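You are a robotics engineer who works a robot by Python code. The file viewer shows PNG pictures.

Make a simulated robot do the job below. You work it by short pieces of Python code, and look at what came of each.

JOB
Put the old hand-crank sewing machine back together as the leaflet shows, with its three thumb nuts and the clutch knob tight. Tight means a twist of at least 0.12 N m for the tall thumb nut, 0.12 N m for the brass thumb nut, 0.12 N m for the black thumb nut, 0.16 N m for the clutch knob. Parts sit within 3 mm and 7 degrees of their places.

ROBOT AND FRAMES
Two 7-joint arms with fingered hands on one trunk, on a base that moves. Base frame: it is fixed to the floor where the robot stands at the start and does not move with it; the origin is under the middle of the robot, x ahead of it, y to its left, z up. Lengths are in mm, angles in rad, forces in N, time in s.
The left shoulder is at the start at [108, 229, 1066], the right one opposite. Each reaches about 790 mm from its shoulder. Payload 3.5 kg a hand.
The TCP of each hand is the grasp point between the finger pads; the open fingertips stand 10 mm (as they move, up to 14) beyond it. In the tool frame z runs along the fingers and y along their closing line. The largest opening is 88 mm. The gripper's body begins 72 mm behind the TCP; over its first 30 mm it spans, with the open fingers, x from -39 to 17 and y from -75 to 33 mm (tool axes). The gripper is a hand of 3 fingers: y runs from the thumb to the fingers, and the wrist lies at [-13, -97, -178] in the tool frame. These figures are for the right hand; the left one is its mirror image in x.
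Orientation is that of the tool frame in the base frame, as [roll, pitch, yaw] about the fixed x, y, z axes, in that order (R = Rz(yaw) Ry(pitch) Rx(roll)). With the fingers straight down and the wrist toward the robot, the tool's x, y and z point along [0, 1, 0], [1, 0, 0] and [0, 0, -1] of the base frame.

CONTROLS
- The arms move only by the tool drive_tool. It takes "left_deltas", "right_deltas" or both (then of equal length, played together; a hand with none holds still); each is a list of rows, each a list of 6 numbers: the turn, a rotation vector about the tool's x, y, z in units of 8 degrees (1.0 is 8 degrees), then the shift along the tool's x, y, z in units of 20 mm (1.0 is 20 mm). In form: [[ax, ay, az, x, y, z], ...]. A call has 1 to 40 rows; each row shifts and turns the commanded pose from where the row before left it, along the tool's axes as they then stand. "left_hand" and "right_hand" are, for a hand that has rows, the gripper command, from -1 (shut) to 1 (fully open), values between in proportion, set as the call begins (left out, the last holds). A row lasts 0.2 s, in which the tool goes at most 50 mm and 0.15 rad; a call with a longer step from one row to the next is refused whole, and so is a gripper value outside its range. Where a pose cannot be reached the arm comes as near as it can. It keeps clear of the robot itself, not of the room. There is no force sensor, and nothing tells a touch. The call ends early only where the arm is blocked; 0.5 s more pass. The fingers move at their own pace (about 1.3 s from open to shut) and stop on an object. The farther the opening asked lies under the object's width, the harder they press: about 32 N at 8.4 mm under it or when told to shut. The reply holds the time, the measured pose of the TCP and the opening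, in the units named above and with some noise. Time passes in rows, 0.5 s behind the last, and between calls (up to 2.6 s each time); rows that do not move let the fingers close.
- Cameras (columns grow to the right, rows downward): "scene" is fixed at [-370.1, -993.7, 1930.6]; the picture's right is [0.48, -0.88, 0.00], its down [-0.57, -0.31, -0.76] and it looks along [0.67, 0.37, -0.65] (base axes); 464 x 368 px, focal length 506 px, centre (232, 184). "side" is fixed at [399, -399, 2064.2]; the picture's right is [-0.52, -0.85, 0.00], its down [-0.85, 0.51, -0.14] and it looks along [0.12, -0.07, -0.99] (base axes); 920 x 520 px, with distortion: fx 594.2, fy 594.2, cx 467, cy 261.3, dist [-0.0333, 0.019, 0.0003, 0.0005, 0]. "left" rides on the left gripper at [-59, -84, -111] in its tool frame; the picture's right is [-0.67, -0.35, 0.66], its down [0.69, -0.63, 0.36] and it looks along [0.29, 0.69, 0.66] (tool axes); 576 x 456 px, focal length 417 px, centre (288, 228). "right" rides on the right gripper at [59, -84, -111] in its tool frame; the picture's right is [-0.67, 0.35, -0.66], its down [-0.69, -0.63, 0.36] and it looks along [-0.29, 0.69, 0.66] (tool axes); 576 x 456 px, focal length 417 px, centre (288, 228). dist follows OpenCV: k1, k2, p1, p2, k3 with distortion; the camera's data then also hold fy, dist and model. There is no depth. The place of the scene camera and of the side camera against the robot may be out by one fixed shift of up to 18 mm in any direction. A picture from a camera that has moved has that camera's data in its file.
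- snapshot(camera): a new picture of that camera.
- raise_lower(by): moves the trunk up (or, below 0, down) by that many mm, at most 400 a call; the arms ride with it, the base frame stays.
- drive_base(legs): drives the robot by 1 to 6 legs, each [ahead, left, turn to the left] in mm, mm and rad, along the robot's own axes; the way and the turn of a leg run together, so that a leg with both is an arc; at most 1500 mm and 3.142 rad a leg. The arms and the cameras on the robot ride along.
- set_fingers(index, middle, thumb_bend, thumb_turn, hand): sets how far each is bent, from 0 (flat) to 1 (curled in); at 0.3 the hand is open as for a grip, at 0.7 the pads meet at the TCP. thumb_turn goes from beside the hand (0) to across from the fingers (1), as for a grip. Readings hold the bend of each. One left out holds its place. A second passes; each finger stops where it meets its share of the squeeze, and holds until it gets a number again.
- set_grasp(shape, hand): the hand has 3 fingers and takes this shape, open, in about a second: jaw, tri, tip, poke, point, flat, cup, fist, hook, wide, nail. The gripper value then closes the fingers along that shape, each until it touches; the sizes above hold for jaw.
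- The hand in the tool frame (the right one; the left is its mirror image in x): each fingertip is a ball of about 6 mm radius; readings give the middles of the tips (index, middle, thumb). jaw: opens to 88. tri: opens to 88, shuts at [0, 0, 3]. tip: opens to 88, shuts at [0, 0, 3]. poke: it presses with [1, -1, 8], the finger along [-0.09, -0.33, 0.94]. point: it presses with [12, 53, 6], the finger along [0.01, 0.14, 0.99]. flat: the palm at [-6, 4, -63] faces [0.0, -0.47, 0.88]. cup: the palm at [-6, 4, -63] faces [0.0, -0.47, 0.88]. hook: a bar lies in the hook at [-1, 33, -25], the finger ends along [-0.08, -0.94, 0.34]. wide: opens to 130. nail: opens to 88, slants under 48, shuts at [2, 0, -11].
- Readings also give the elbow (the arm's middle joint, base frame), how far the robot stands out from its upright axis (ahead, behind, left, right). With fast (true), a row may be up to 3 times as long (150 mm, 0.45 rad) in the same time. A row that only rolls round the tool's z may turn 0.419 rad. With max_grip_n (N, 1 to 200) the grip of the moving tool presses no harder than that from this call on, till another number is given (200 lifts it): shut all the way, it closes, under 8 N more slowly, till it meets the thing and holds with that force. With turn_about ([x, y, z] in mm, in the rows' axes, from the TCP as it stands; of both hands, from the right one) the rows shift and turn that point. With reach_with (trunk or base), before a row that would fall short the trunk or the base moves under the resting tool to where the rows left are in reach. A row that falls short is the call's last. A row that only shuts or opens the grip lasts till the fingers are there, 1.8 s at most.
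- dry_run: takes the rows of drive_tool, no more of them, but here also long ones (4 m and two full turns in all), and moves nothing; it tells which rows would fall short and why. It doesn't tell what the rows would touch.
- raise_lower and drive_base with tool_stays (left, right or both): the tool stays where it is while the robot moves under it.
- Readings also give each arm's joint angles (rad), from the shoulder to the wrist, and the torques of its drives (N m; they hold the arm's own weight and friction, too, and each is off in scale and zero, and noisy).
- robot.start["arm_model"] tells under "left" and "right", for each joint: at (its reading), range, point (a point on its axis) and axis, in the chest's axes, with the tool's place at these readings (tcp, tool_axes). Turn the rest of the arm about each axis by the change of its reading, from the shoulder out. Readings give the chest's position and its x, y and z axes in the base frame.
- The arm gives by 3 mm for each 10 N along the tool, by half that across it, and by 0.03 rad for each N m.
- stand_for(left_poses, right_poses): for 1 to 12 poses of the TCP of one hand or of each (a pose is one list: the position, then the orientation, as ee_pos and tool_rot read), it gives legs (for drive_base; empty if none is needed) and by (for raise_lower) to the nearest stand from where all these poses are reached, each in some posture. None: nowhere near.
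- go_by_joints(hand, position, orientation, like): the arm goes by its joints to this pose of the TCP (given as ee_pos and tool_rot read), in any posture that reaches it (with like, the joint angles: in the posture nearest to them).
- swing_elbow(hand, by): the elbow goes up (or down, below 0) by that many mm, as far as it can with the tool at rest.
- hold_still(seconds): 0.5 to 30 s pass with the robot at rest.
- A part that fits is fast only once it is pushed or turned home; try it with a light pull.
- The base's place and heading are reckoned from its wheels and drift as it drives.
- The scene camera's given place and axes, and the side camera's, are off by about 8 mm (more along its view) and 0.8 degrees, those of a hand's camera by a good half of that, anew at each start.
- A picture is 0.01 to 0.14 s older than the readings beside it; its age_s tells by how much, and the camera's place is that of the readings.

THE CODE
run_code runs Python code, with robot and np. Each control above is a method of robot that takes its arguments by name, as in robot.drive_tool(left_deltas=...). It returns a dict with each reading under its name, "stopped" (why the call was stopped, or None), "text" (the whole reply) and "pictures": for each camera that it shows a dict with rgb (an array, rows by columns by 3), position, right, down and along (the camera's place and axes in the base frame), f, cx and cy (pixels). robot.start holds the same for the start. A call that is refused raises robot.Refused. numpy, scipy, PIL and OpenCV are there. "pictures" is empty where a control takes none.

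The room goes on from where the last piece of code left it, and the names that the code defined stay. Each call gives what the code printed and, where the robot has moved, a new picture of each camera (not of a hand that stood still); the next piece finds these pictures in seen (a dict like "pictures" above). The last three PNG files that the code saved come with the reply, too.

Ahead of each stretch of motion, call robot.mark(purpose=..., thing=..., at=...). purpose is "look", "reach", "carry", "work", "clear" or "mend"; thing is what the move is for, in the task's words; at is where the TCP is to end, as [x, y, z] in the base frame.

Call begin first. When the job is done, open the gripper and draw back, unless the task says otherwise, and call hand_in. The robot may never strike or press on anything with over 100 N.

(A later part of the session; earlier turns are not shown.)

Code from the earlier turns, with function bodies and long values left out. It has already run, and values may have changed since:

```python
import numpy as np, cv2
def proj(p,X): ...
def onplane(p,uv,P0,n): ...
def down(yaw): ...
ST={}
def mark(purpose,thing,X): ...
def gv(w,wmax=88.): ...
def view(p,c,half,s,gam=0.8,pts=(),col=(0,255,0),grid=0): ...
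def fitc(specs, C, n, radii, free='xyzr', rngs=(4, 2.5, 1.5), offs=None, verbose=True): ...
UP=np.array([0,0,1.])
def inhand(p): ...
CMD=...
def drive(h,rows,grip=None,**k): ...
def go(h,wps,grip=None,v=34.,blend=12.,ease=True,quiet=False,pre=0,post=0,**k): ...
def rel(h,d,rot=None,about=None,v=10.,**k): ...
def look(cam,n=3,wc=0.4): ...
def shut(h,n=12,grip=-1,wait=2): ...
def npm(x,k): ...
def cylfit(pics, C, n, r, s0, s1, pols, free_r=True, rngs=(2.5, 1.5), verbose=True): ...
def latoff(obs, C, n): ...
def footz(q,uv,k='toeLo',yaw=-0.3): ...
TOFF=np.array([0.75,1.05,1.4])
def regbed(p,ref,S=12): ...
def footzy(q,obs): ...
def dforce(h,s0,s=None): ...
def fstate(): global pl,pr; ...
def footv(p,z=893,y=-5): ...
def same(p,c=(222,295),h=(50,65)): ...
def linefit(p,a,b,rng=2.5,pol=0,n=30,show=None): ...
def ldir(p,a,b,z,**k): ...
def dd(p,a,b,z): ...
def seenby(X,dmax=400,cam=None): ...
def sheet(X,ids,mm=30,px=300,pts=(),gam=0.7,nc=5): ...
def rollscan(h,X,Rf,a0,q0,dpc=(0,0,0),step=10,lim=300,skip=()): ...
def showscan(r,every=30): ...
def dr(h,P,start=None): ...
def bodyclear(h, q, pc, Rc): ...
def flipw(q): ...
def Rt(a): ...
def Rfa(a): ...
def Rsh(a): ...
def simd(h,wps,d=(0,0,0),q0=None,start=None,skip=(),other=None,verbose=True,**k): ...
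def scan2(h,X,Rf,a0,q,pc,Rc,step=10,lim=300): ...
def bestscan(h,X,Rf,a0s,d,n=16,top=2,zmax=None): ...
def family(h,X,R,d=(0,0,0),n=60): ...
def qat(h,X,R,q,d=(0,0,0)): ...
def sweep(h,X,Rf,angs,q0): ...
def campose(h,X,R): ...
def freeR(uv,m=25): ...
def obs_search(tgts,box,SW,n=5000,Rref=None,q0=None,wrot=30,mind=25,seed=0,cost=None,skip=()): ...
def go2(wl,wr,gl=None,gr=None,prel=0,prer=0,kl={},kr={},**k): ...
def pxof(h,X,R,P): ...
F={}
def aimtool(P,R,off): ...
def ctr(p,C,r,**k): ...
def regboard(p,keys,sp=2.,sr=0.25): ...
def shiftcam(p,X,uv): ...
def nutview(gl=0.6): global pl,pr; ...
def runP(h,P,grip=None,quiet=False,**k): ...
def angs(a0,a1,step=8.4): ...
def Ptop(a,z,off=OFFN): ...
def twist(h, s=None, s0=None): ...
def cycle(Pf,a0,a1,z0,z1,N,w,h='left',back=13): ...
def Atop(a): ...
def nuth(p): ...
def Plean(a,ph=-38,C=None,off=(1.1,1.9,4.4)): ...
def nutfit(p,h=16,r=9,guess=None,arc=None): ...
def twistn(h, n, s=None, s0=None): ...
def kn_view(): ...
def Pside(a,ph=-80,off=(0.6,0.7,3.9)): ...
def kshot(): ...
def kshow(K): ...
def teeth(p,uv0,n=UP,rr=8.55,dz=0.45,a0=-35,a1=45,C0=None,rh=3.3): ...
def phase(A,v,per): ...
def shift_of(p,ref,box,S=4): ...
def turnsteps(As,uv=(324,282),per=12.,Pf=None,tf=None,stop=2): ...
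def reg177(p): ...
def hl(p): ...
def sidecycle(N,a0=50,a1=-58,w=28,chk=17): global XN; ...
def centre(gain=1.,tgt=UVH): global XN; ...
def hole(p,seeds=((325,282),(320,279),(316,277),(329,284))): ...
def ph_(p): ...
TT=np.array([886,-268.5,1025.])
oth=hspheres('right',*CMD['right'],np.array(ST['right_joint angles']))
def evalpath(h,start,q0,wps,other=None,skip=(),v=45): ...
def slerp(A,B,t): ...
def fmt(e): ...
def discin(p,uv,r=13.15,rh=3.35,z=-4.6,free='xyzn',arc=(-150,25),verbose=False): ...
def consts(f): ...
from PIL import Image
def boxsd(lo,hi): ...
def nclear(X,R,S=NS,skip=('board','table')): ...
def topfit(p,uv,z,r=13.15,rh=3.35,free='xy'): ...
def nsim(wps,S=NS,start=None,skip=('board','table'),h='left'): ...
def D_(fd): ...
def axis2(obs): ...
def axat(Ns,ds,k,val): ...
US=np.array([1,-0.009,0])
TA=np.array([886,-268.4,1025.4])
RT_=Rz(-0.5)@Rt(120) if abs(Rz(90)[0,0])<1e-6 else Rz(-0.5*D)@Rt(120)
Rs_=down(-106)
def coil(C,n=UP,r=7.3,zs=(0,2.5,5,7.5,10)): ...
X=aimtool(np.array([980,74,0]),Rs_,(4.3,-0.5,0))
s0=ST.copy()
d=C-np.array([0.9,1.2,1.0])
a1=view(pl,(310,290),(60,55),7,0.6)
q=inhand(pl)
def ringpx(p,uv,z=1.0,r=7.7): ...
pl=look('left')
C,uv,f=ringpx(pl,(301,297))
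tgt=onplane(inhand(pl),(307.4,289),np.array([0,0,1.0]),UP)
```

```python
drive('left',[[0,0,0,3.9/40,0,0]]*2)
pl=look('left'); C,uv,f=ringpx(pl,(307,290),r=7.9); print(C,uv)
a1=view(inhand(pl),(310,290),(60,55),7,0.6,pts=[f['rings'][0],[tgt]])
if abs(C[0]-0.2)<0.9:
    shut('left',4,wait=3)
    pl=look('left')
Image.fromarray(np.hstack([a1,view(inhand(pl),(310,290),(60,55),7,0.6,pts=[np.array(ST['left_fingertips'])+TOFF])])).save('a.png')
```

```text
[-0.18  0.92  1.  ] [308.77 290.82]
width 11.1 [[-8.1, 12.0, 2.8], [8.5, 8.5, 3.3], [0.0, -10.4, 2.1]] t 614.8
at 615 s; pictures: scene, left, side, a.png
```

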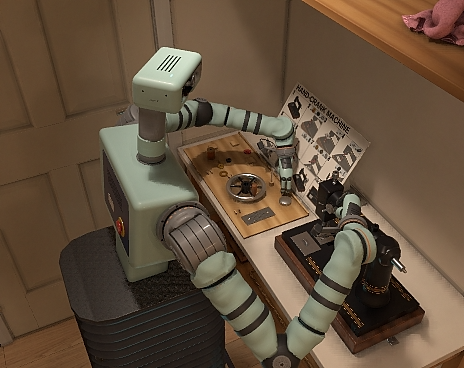

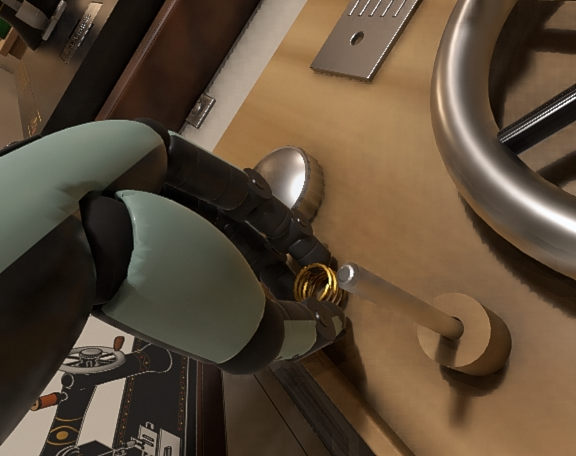

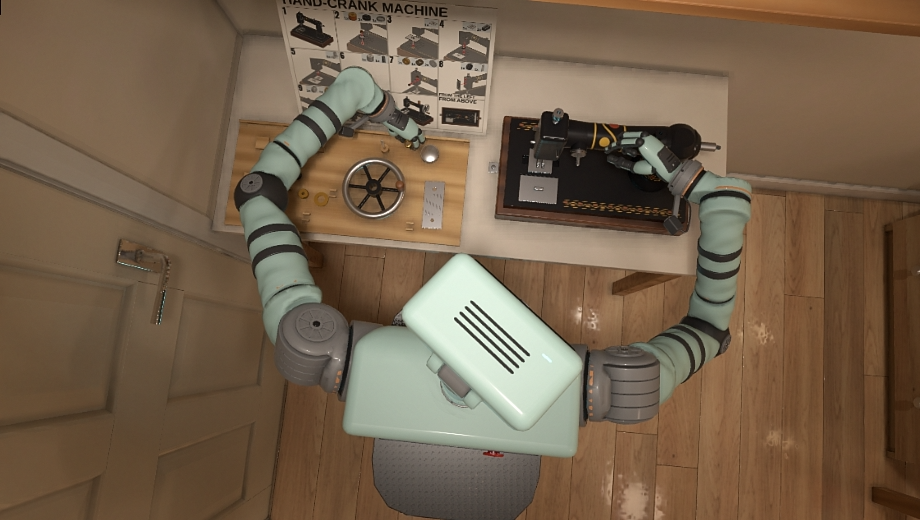

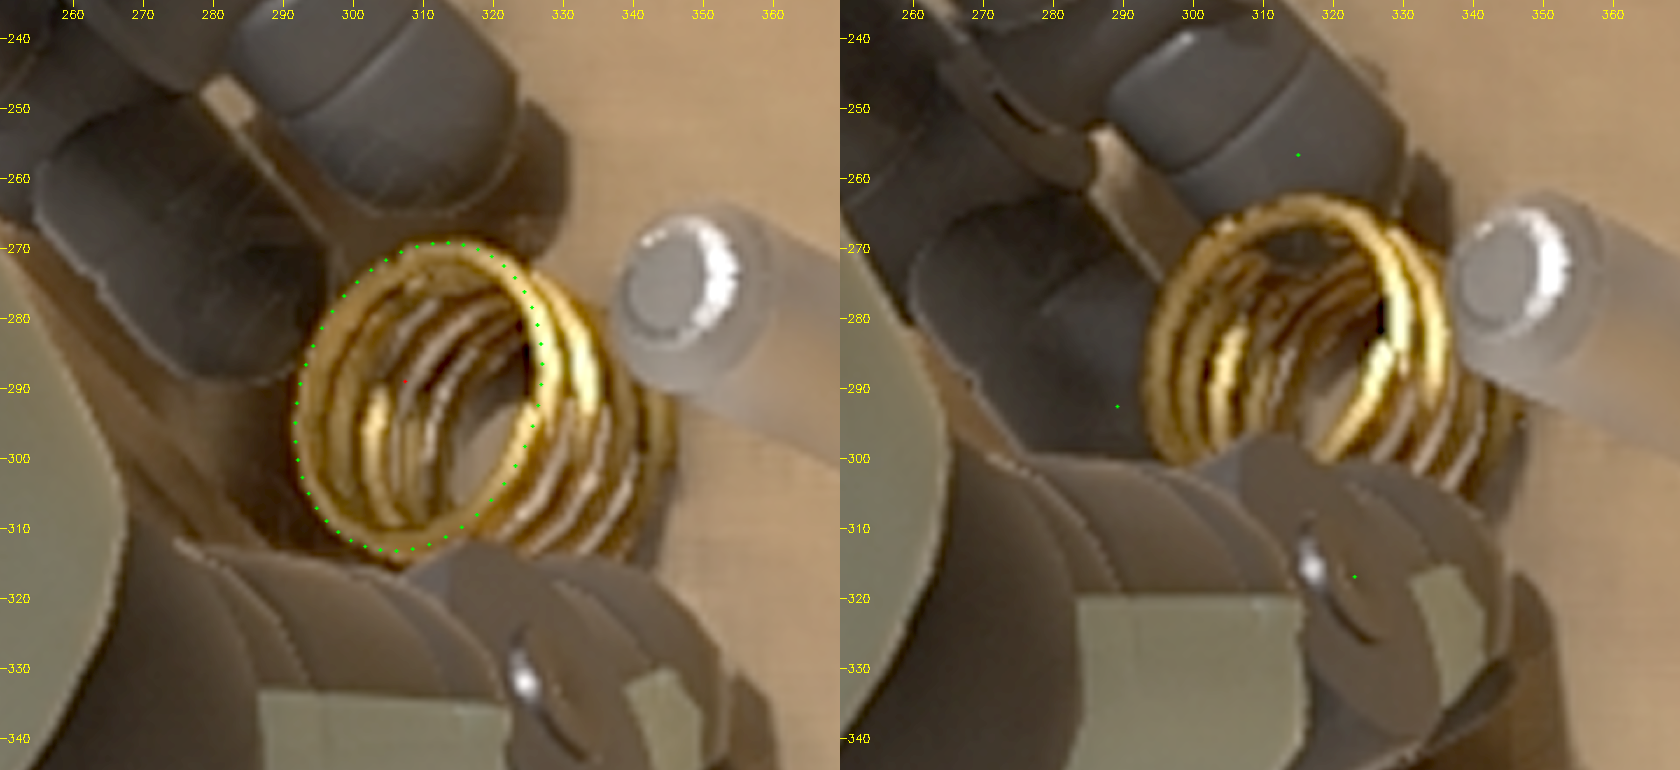

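```python
mark('carry','tension spring',(868,-267,1024))
X0,R0=CMD['left']
go('left',[(X0+[0,0,12],R0),(X0+[2,-6,36],R0)],v=12,blend=4)
pl=look('left'); C,uv,f=ringpx(pl,(312.5,285),r=8.1); print(C,uv,ST['left_fingertips'])
Image.fromarray(view(inhand(pl),(310,290),(60,55),7,0.6,pts=[np.array(ST['left_fingertips'])+TOFF,f['rings'][0]])).save('a.png')
```

```text
left t 616.3 cmd [985.2  67.2 835.8] rd [ 0.4  1.1 -1.8] G [-0.2  0.  -0.4] rot [-0.1 -0.2 -0.1] w 10.9 F [0.8 0.4 0.3] t567 [ 0.19 -0.08 -0.01]
     elb [ 773.  292. 1065.] q [ 1.15  0.84 -1.07  1.23  2.4  -1.48 -0.98]
[-2.23  2.18  1.  ] [311.42 284.44] [[-7.3, 11.6, 2.6], [8.0, 8.4, 2.3], [0.0, -10.4, 2.1]]
at 616 s; pictures: scene, left, side, a.png
```

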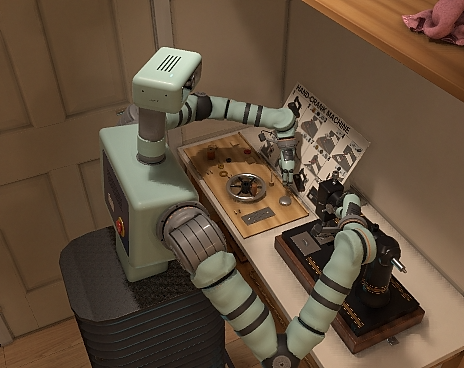

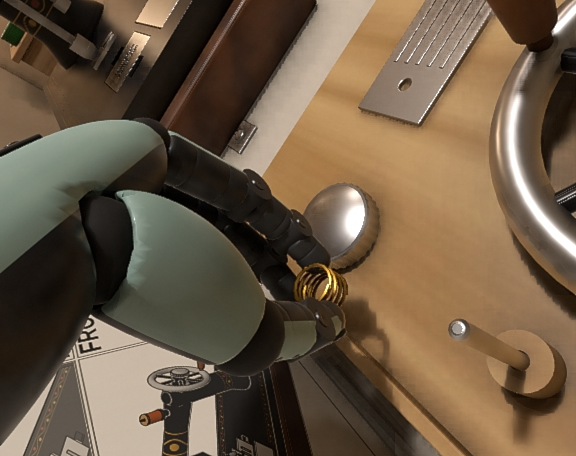

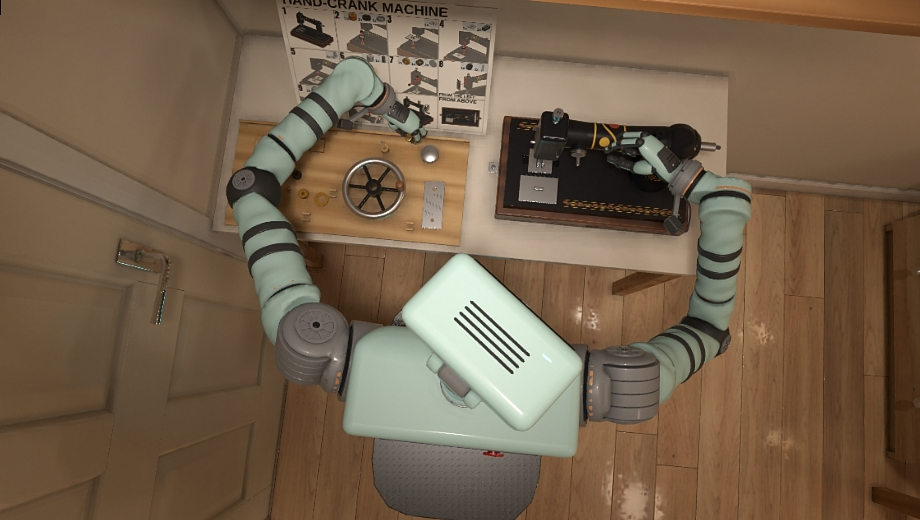

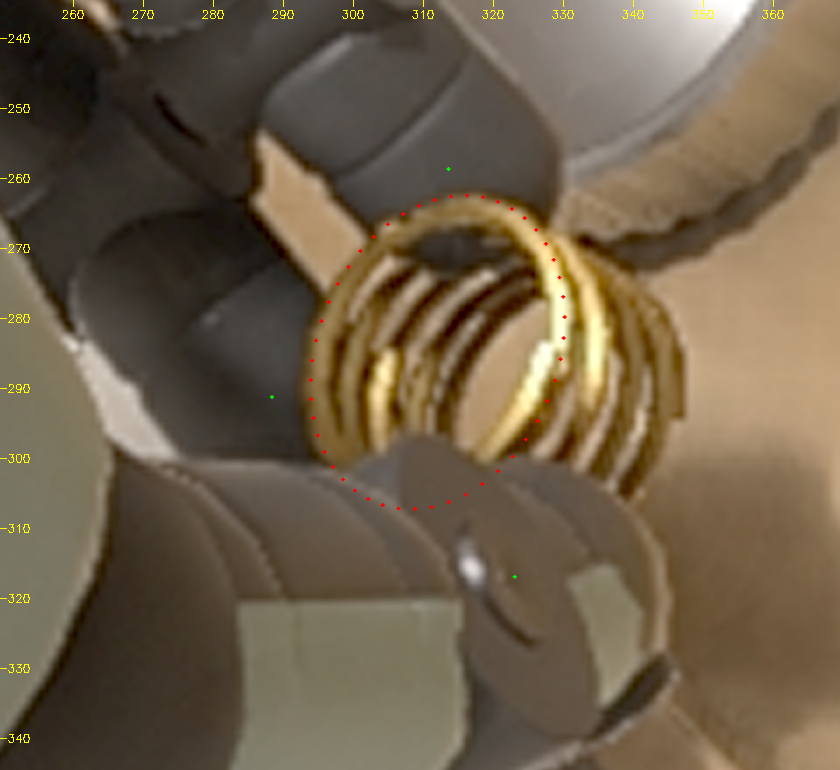

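```python
Xe=aimtool(TA+np.array([-5,0,0]),RT_,(-1.8,2.4,12.0)); print(Xe)
wps=[((950,25,930),down(-95)),((850,-135,1022),slerp(down(-80),Rt(120),0.15)),(TT+np.array([-58,25,0]),slerp(down(-80),Rt(120),0.8)),(Xe+[-24,1,0],RT_),(Xe,RT_)]
simd('left',wps,other=oth,skip=('tspring',))
go('left',wps,v=32)
pl=look('left'); pr=look('right'); s0=ST.copy()
print(ST['left_width'],ST['left_fingertips'],pl['id'],pr['id'])
Image.fromarray(np.hstack([view(pl,(335,298),(60,55),7,0.6),view(pr,(135,350),(60,55),7,0.6)])).save('a.png')
```

```text
[ 869.01 -267.12 1028.16]
left rows 27 err 0.2 dq 0.19 m 0.35 min|q6| 1.11 q [ 2.05  0.17 -1.74  1.97  0.86 -1.7   0.64] elb [ 803.   27. 1242.] 
    clear [(32.3, 'pin', 3, 0), (0.8, 'tstud', 0, 26)] other 47
left t 622.9 cmd [ 869.  -267.1 1028.2] rd [ 2.8 -0.7 -0.4] G [2.7 0.8 0.1] rot [-0.1  0.2 -0. ] w 9.5 F [-0.   0.1 -0.2] t567 [-0.08  0.    0.01]
     elb [ 805.   28. 1243.] q [ 2.05  0.18 -1.73  1.99  0.86 -1.7   0.64]
9.5 [[-6.9, 10.7, 3.5], [8.0, 8.4, 2.3], [0.4, -12.4, 2.1]] 367 368
at 623 s; pictures: scene, left, side, a.png
```

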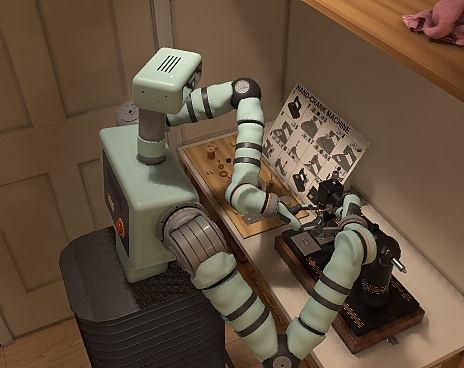

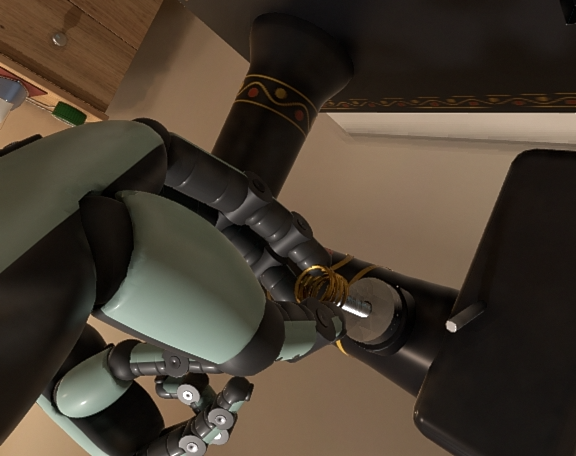

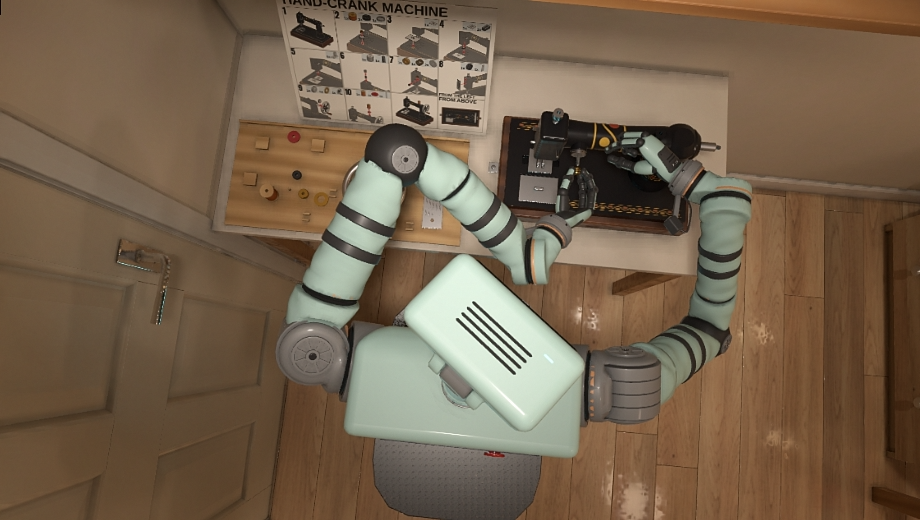

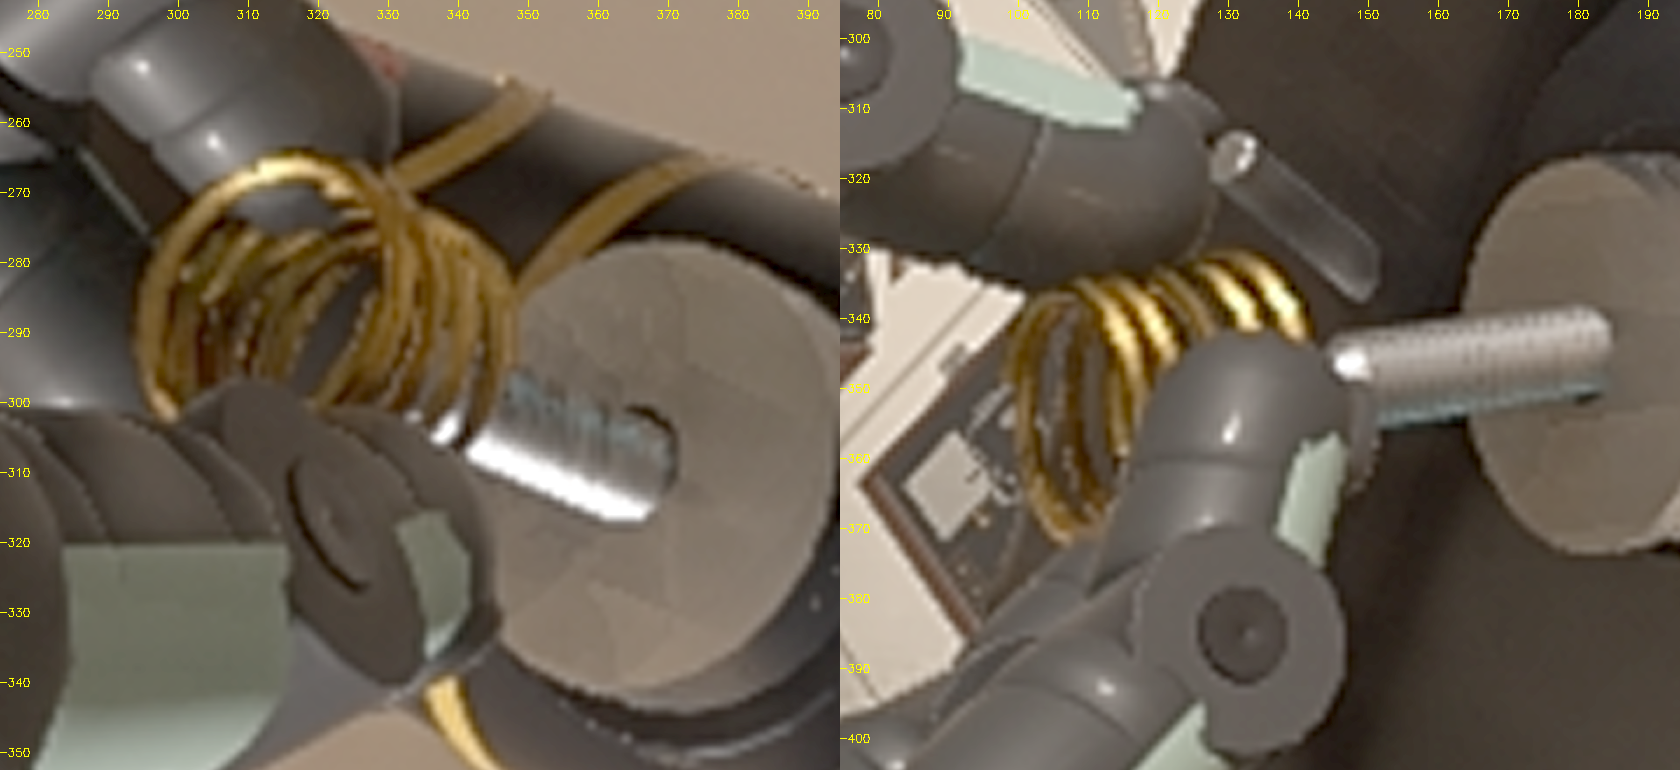

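```python
X0,R0=CMD['left']
go('left',[(X0+[1.5,-0.9,0],R0),(X0+[11,-1.0,0],R0)],v=2.5,blend=0.5); print(dforce('left',s0),ST['left_fingertips'])
pl=look('left'); pr=look('right')
Image.fromarray(np.hstack([view(pl,(335,298),(60,55),7,0.6),view(pr,(150,350),(60,55),7,0.6)])).save('a.png')
```

```text
left t 624.4 cmd [ 880.  -268.1 1028.2] rd [-0.6  0.2 -0.6] G [ 0.5  0.6 -2.3] rot [-0.   0.2 -0. ] w 9.5 F [-1.8  0.2  1.6] t567 [0.21 0.16 0.01]
     elb [ 804.   33. 1239.] q [ 2.04  0.19 -1.74  1.97  0.84 -1.66  0.62]
[-1.9  0.2  1.8] [[-6.9, 10.7, 3.5], [8.0, 8.4, 2.3], [0.4, -12.4, 2.1]]
at 624 s; pictures: scene, left, side, a.png
```

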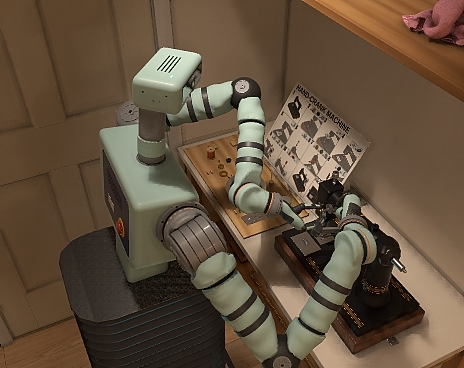

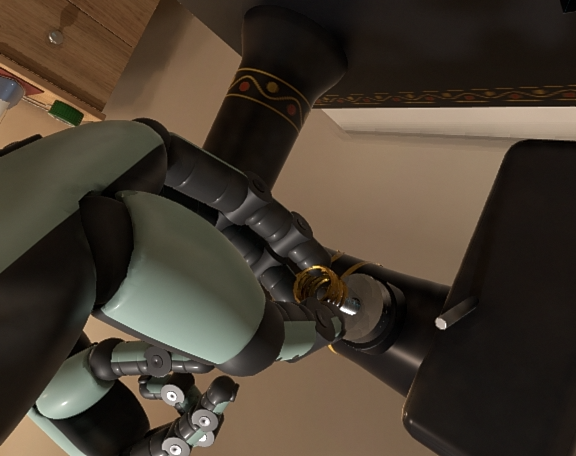

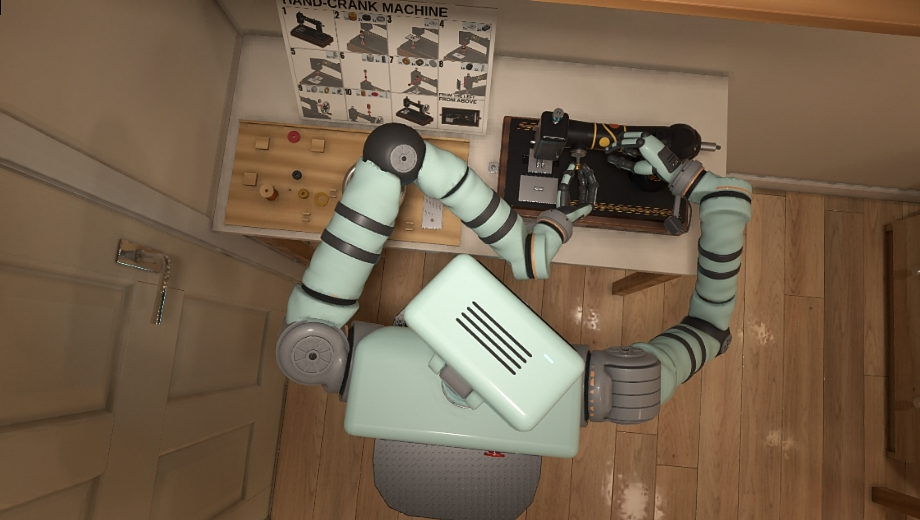

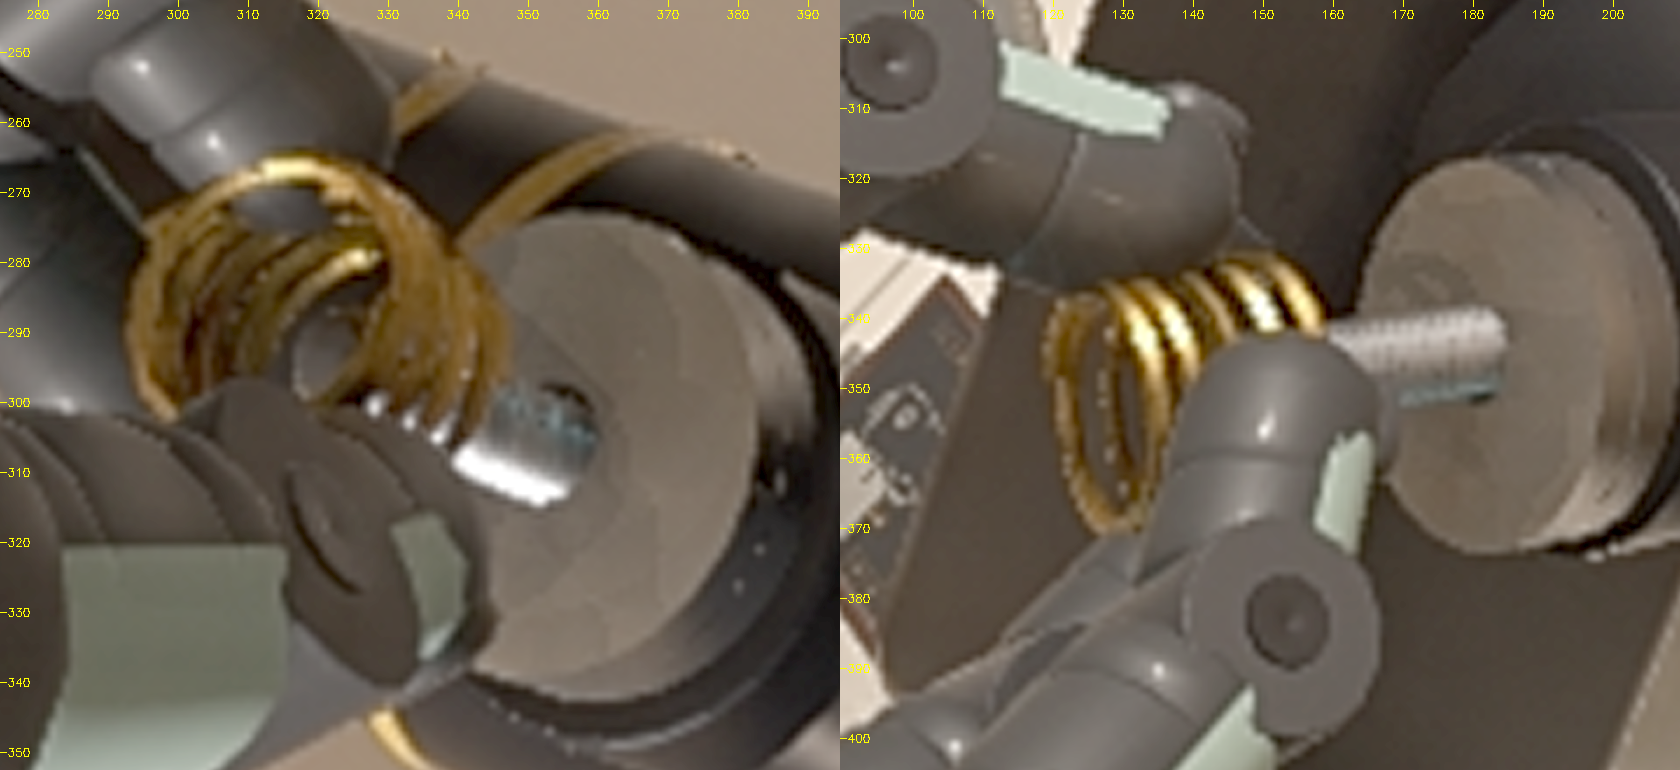

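```python
X0,R0=CMD['left']
go('left',[(X0+[1,0,0.7],R0),(X0+[13,-0.1,0.7],R0)],v=3,blend=0.5); print(dforce('left',s0),ST['left_fingertips'])
pl=look('left'); pr=look('right')
Image.fromarray(np.hstack([view(pl,(325,298),(60,55),7,0.6),view(pr,(165,348),(60,55),7,0.6)])).save('a.png')
```

```text
left t 626.3 cmd [ 893.  -268.2 1028.9] rd [ 0.6 -1.7 -1. ] G [ 1.9 -0.4 -1.5] rot [-0.1  0.2  0. ] w 7.4 F [ 1.2 -0.4 -0.3] t567 [-0.01 -0.03  0.03]
     elb [ 806.   38. 1243.] q [ 2.05  0.21 -1.75  1.93  0.81 -1.6   0.59]
[ 0.8 -0.1 -0.1] [[-6.9, 10.7, 3.5], [8.0, 8.4, 2.3], [-0.1, -12.5, 3.2]]
at 626 s; pictures: scene, left, side, a.png
```

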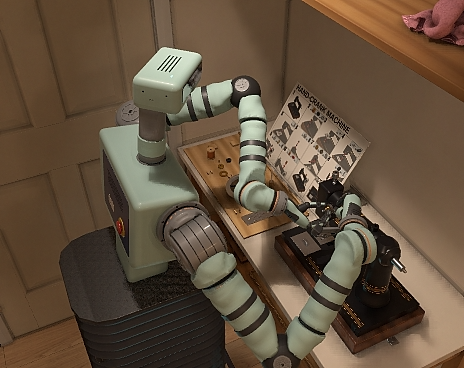

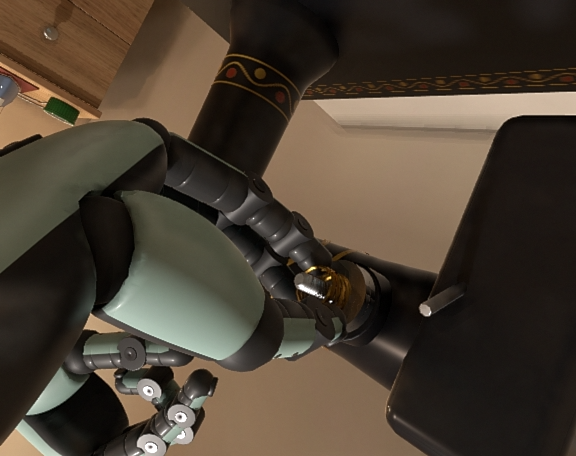

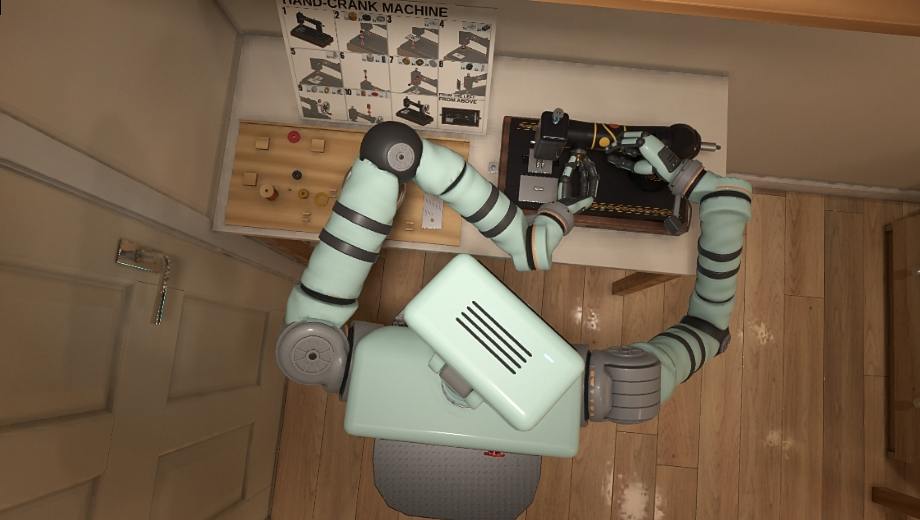

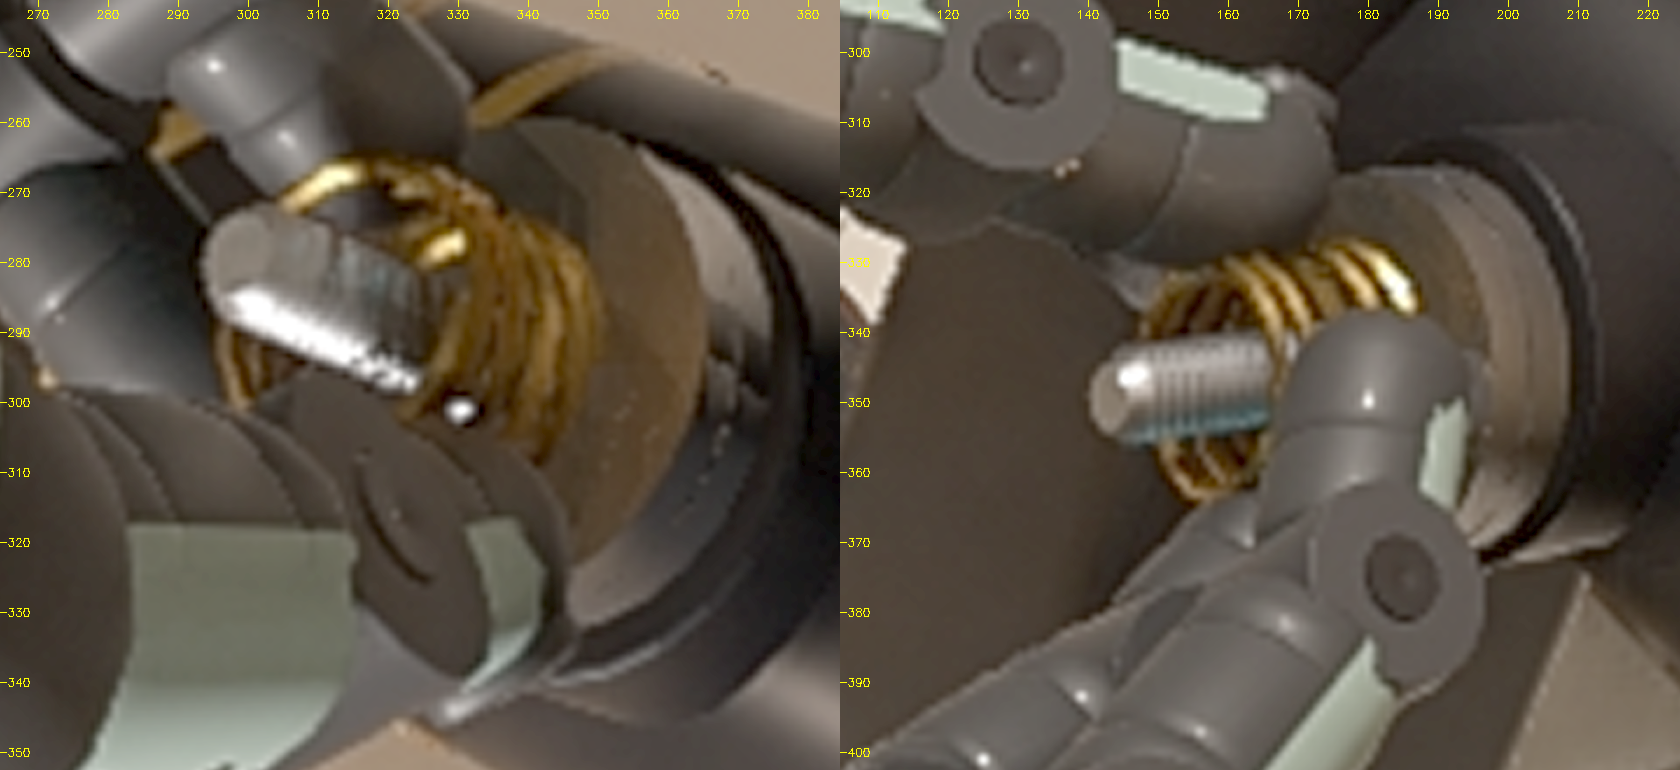

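```python
rel('left',US*3.3+np.array([0,0.2,0]),v=1.5); print(dforce('left',s0),ST['left_fingertips'])
pl=look('left'); pr=look('right')
Image.fromarray(np.hstack([view(pl,(325,298),(60,55),7,0.6),view(pr,(165,348),(60,55),7,0.6)])).save('a.png')
print(F['brass']['C'],F['brass']['r'],F['black']['C'],F['black']['r'])
print(seenby(np.array([846.2,290.4,795]),dmax=220))
```

```text
left t 627.5 cmd [ 896.3 -268.  1028.9] rd [ 2.3 -1.7 -1. ] G [ 1.3 -0.4 -0.6] rot [-0.1  0.2  0. ] w 7.5 F [-1.9  0.4 -0.1] t567 [-0.09 -0.2  -0.03]
[-2.5  0.8  0.1] [[-6.9, 10.7, 3.5], [8.0, 8.4, 2.3], [-0.1, -12.5, 3.2]]
[846.23 290.35 799.  ] [3.31] [887.84 310.49 798.  ] [3.31]
[(165, [491, 342], 199), (167, [444, 307], 161), (169, [410, 286], 140), (176, [320, 430], 178), (178, [270, 430], 158)]
at 627 s; pictures: scene, side, a.png
```

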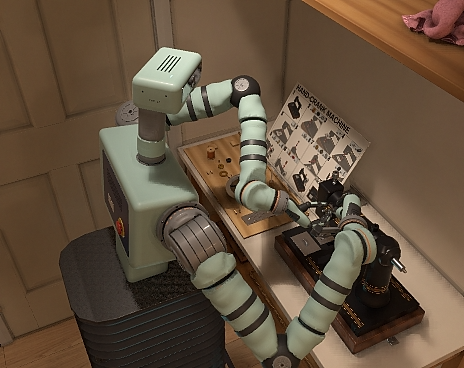

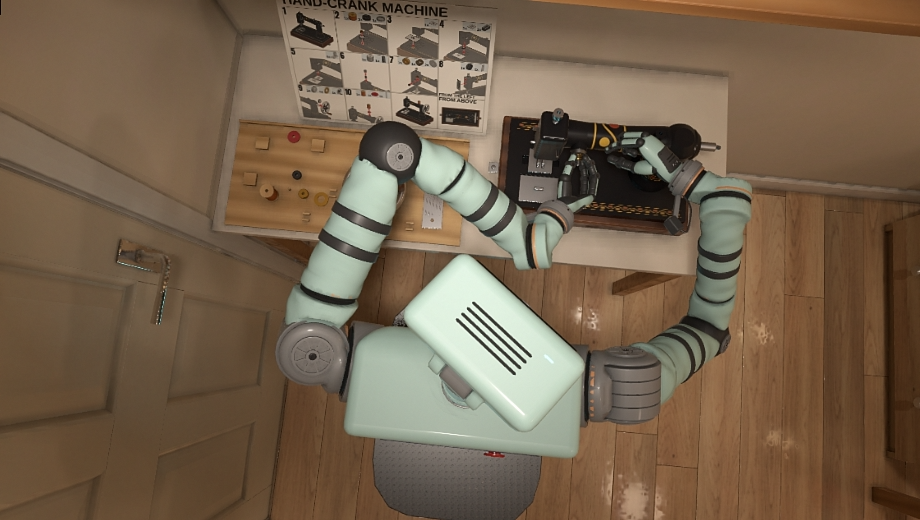

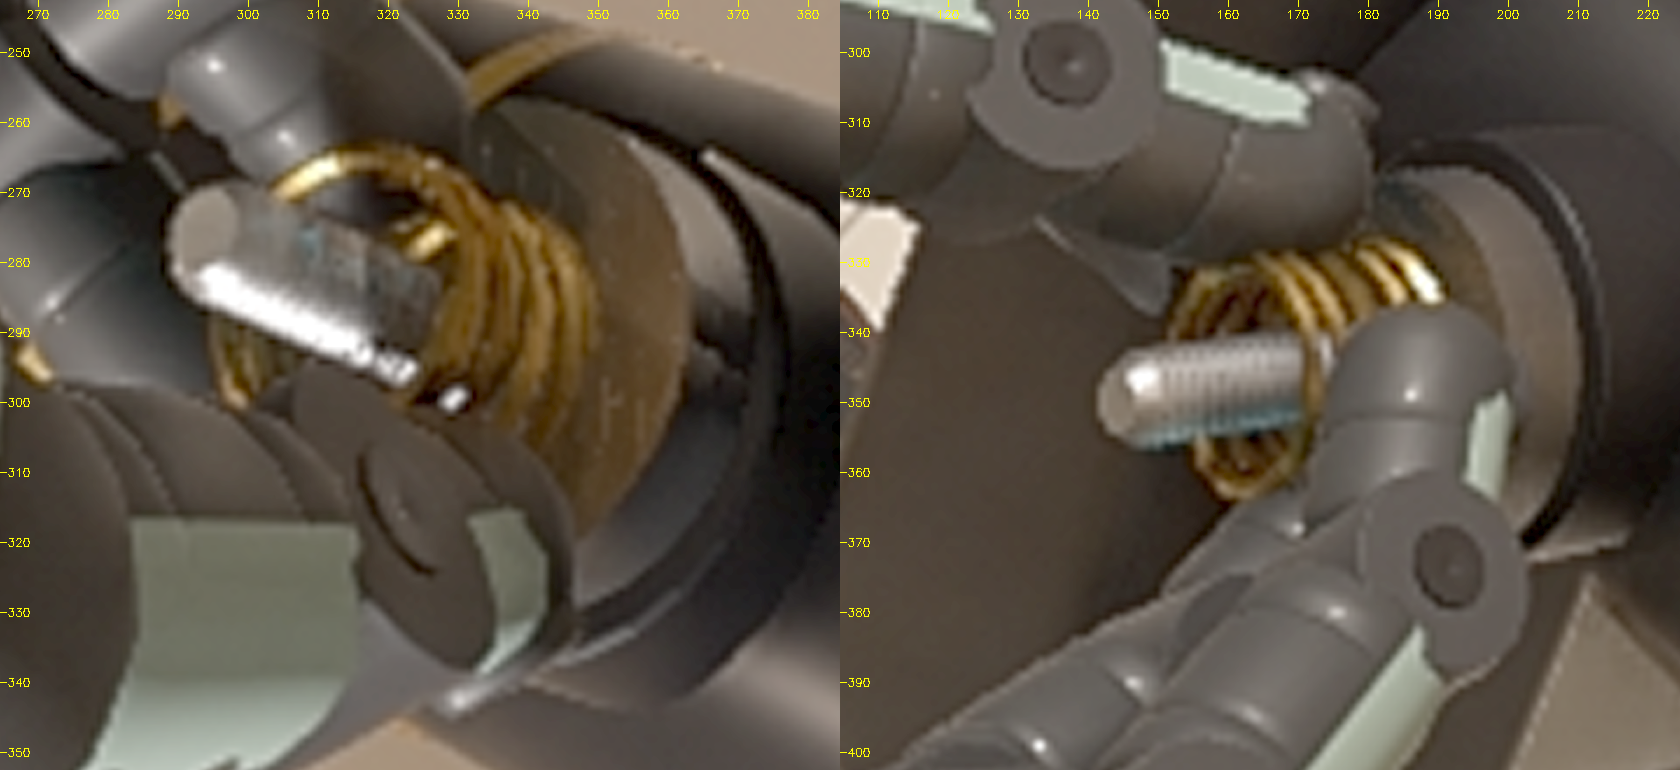

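```python
X0,R0=CMD['left']
Rb=down(-15); Xb=aimtool(np.array([846.2,290.4,0]),Rb,(0.3,1.8,0)); Xb[2]=823
wps=[(X0-US*36,R0),(TT+np.array([-55,25,0]),slerp(down(-80),Rt(120),0.8)),((850,-130,1020),slerp(down(-80),Rt(120),0.15)),((895,100,960),down(-45)),(Xb+[5,-15,45],Rb),(Xb,Rb)]
simd('left',wps,other=oth,skip=('tstud',))
mark('clear','tension spring',X0-US*36)
drive('left',[[0]*6],grip=gv(34))
pr=look('right'); a1=view(pr,(175,345),(60,55),7,0.6)
mark('reach','brass thumb nut',Xb)
go('left',wps,v=36)
pl=look('left'); pr=look('right')
Image.fromarray(np.hstack([view(pl,(340,305),(70,55),7,0.6),view(pr,(175,345),(60,55),7,0.6)])).save('a.png')
```

```text
left rows 32 err 0.1 dq 0.17 m 0.23 min|q6| 0.39 q [ 0.78  1.78 -1.36  2.14  0.59 -0.39  1.26] elb [ 576.  436. 1199.] 
    clear [(17.8, 'arm', 0, 0), (4.0, 'door', 19, 31)] other 43
left t 636.3 cmd [844.4 290.6 823. ] rd [ 0.7 -0.9 -1.4] G [ 0.5  0.5 -3. ] rot [-0.1  0.   0.2] w 32.1 F [ 4.3 -1.6 -5.5] t567 [ 0.14 -0.07 -0.05]
     elb [ 576.  434. 1198.] q [ 0.77  1.79 -1.35  2.15  0.58 -0.39  1.27]
at 636 s; pictures: scene, left, side, a.png
```

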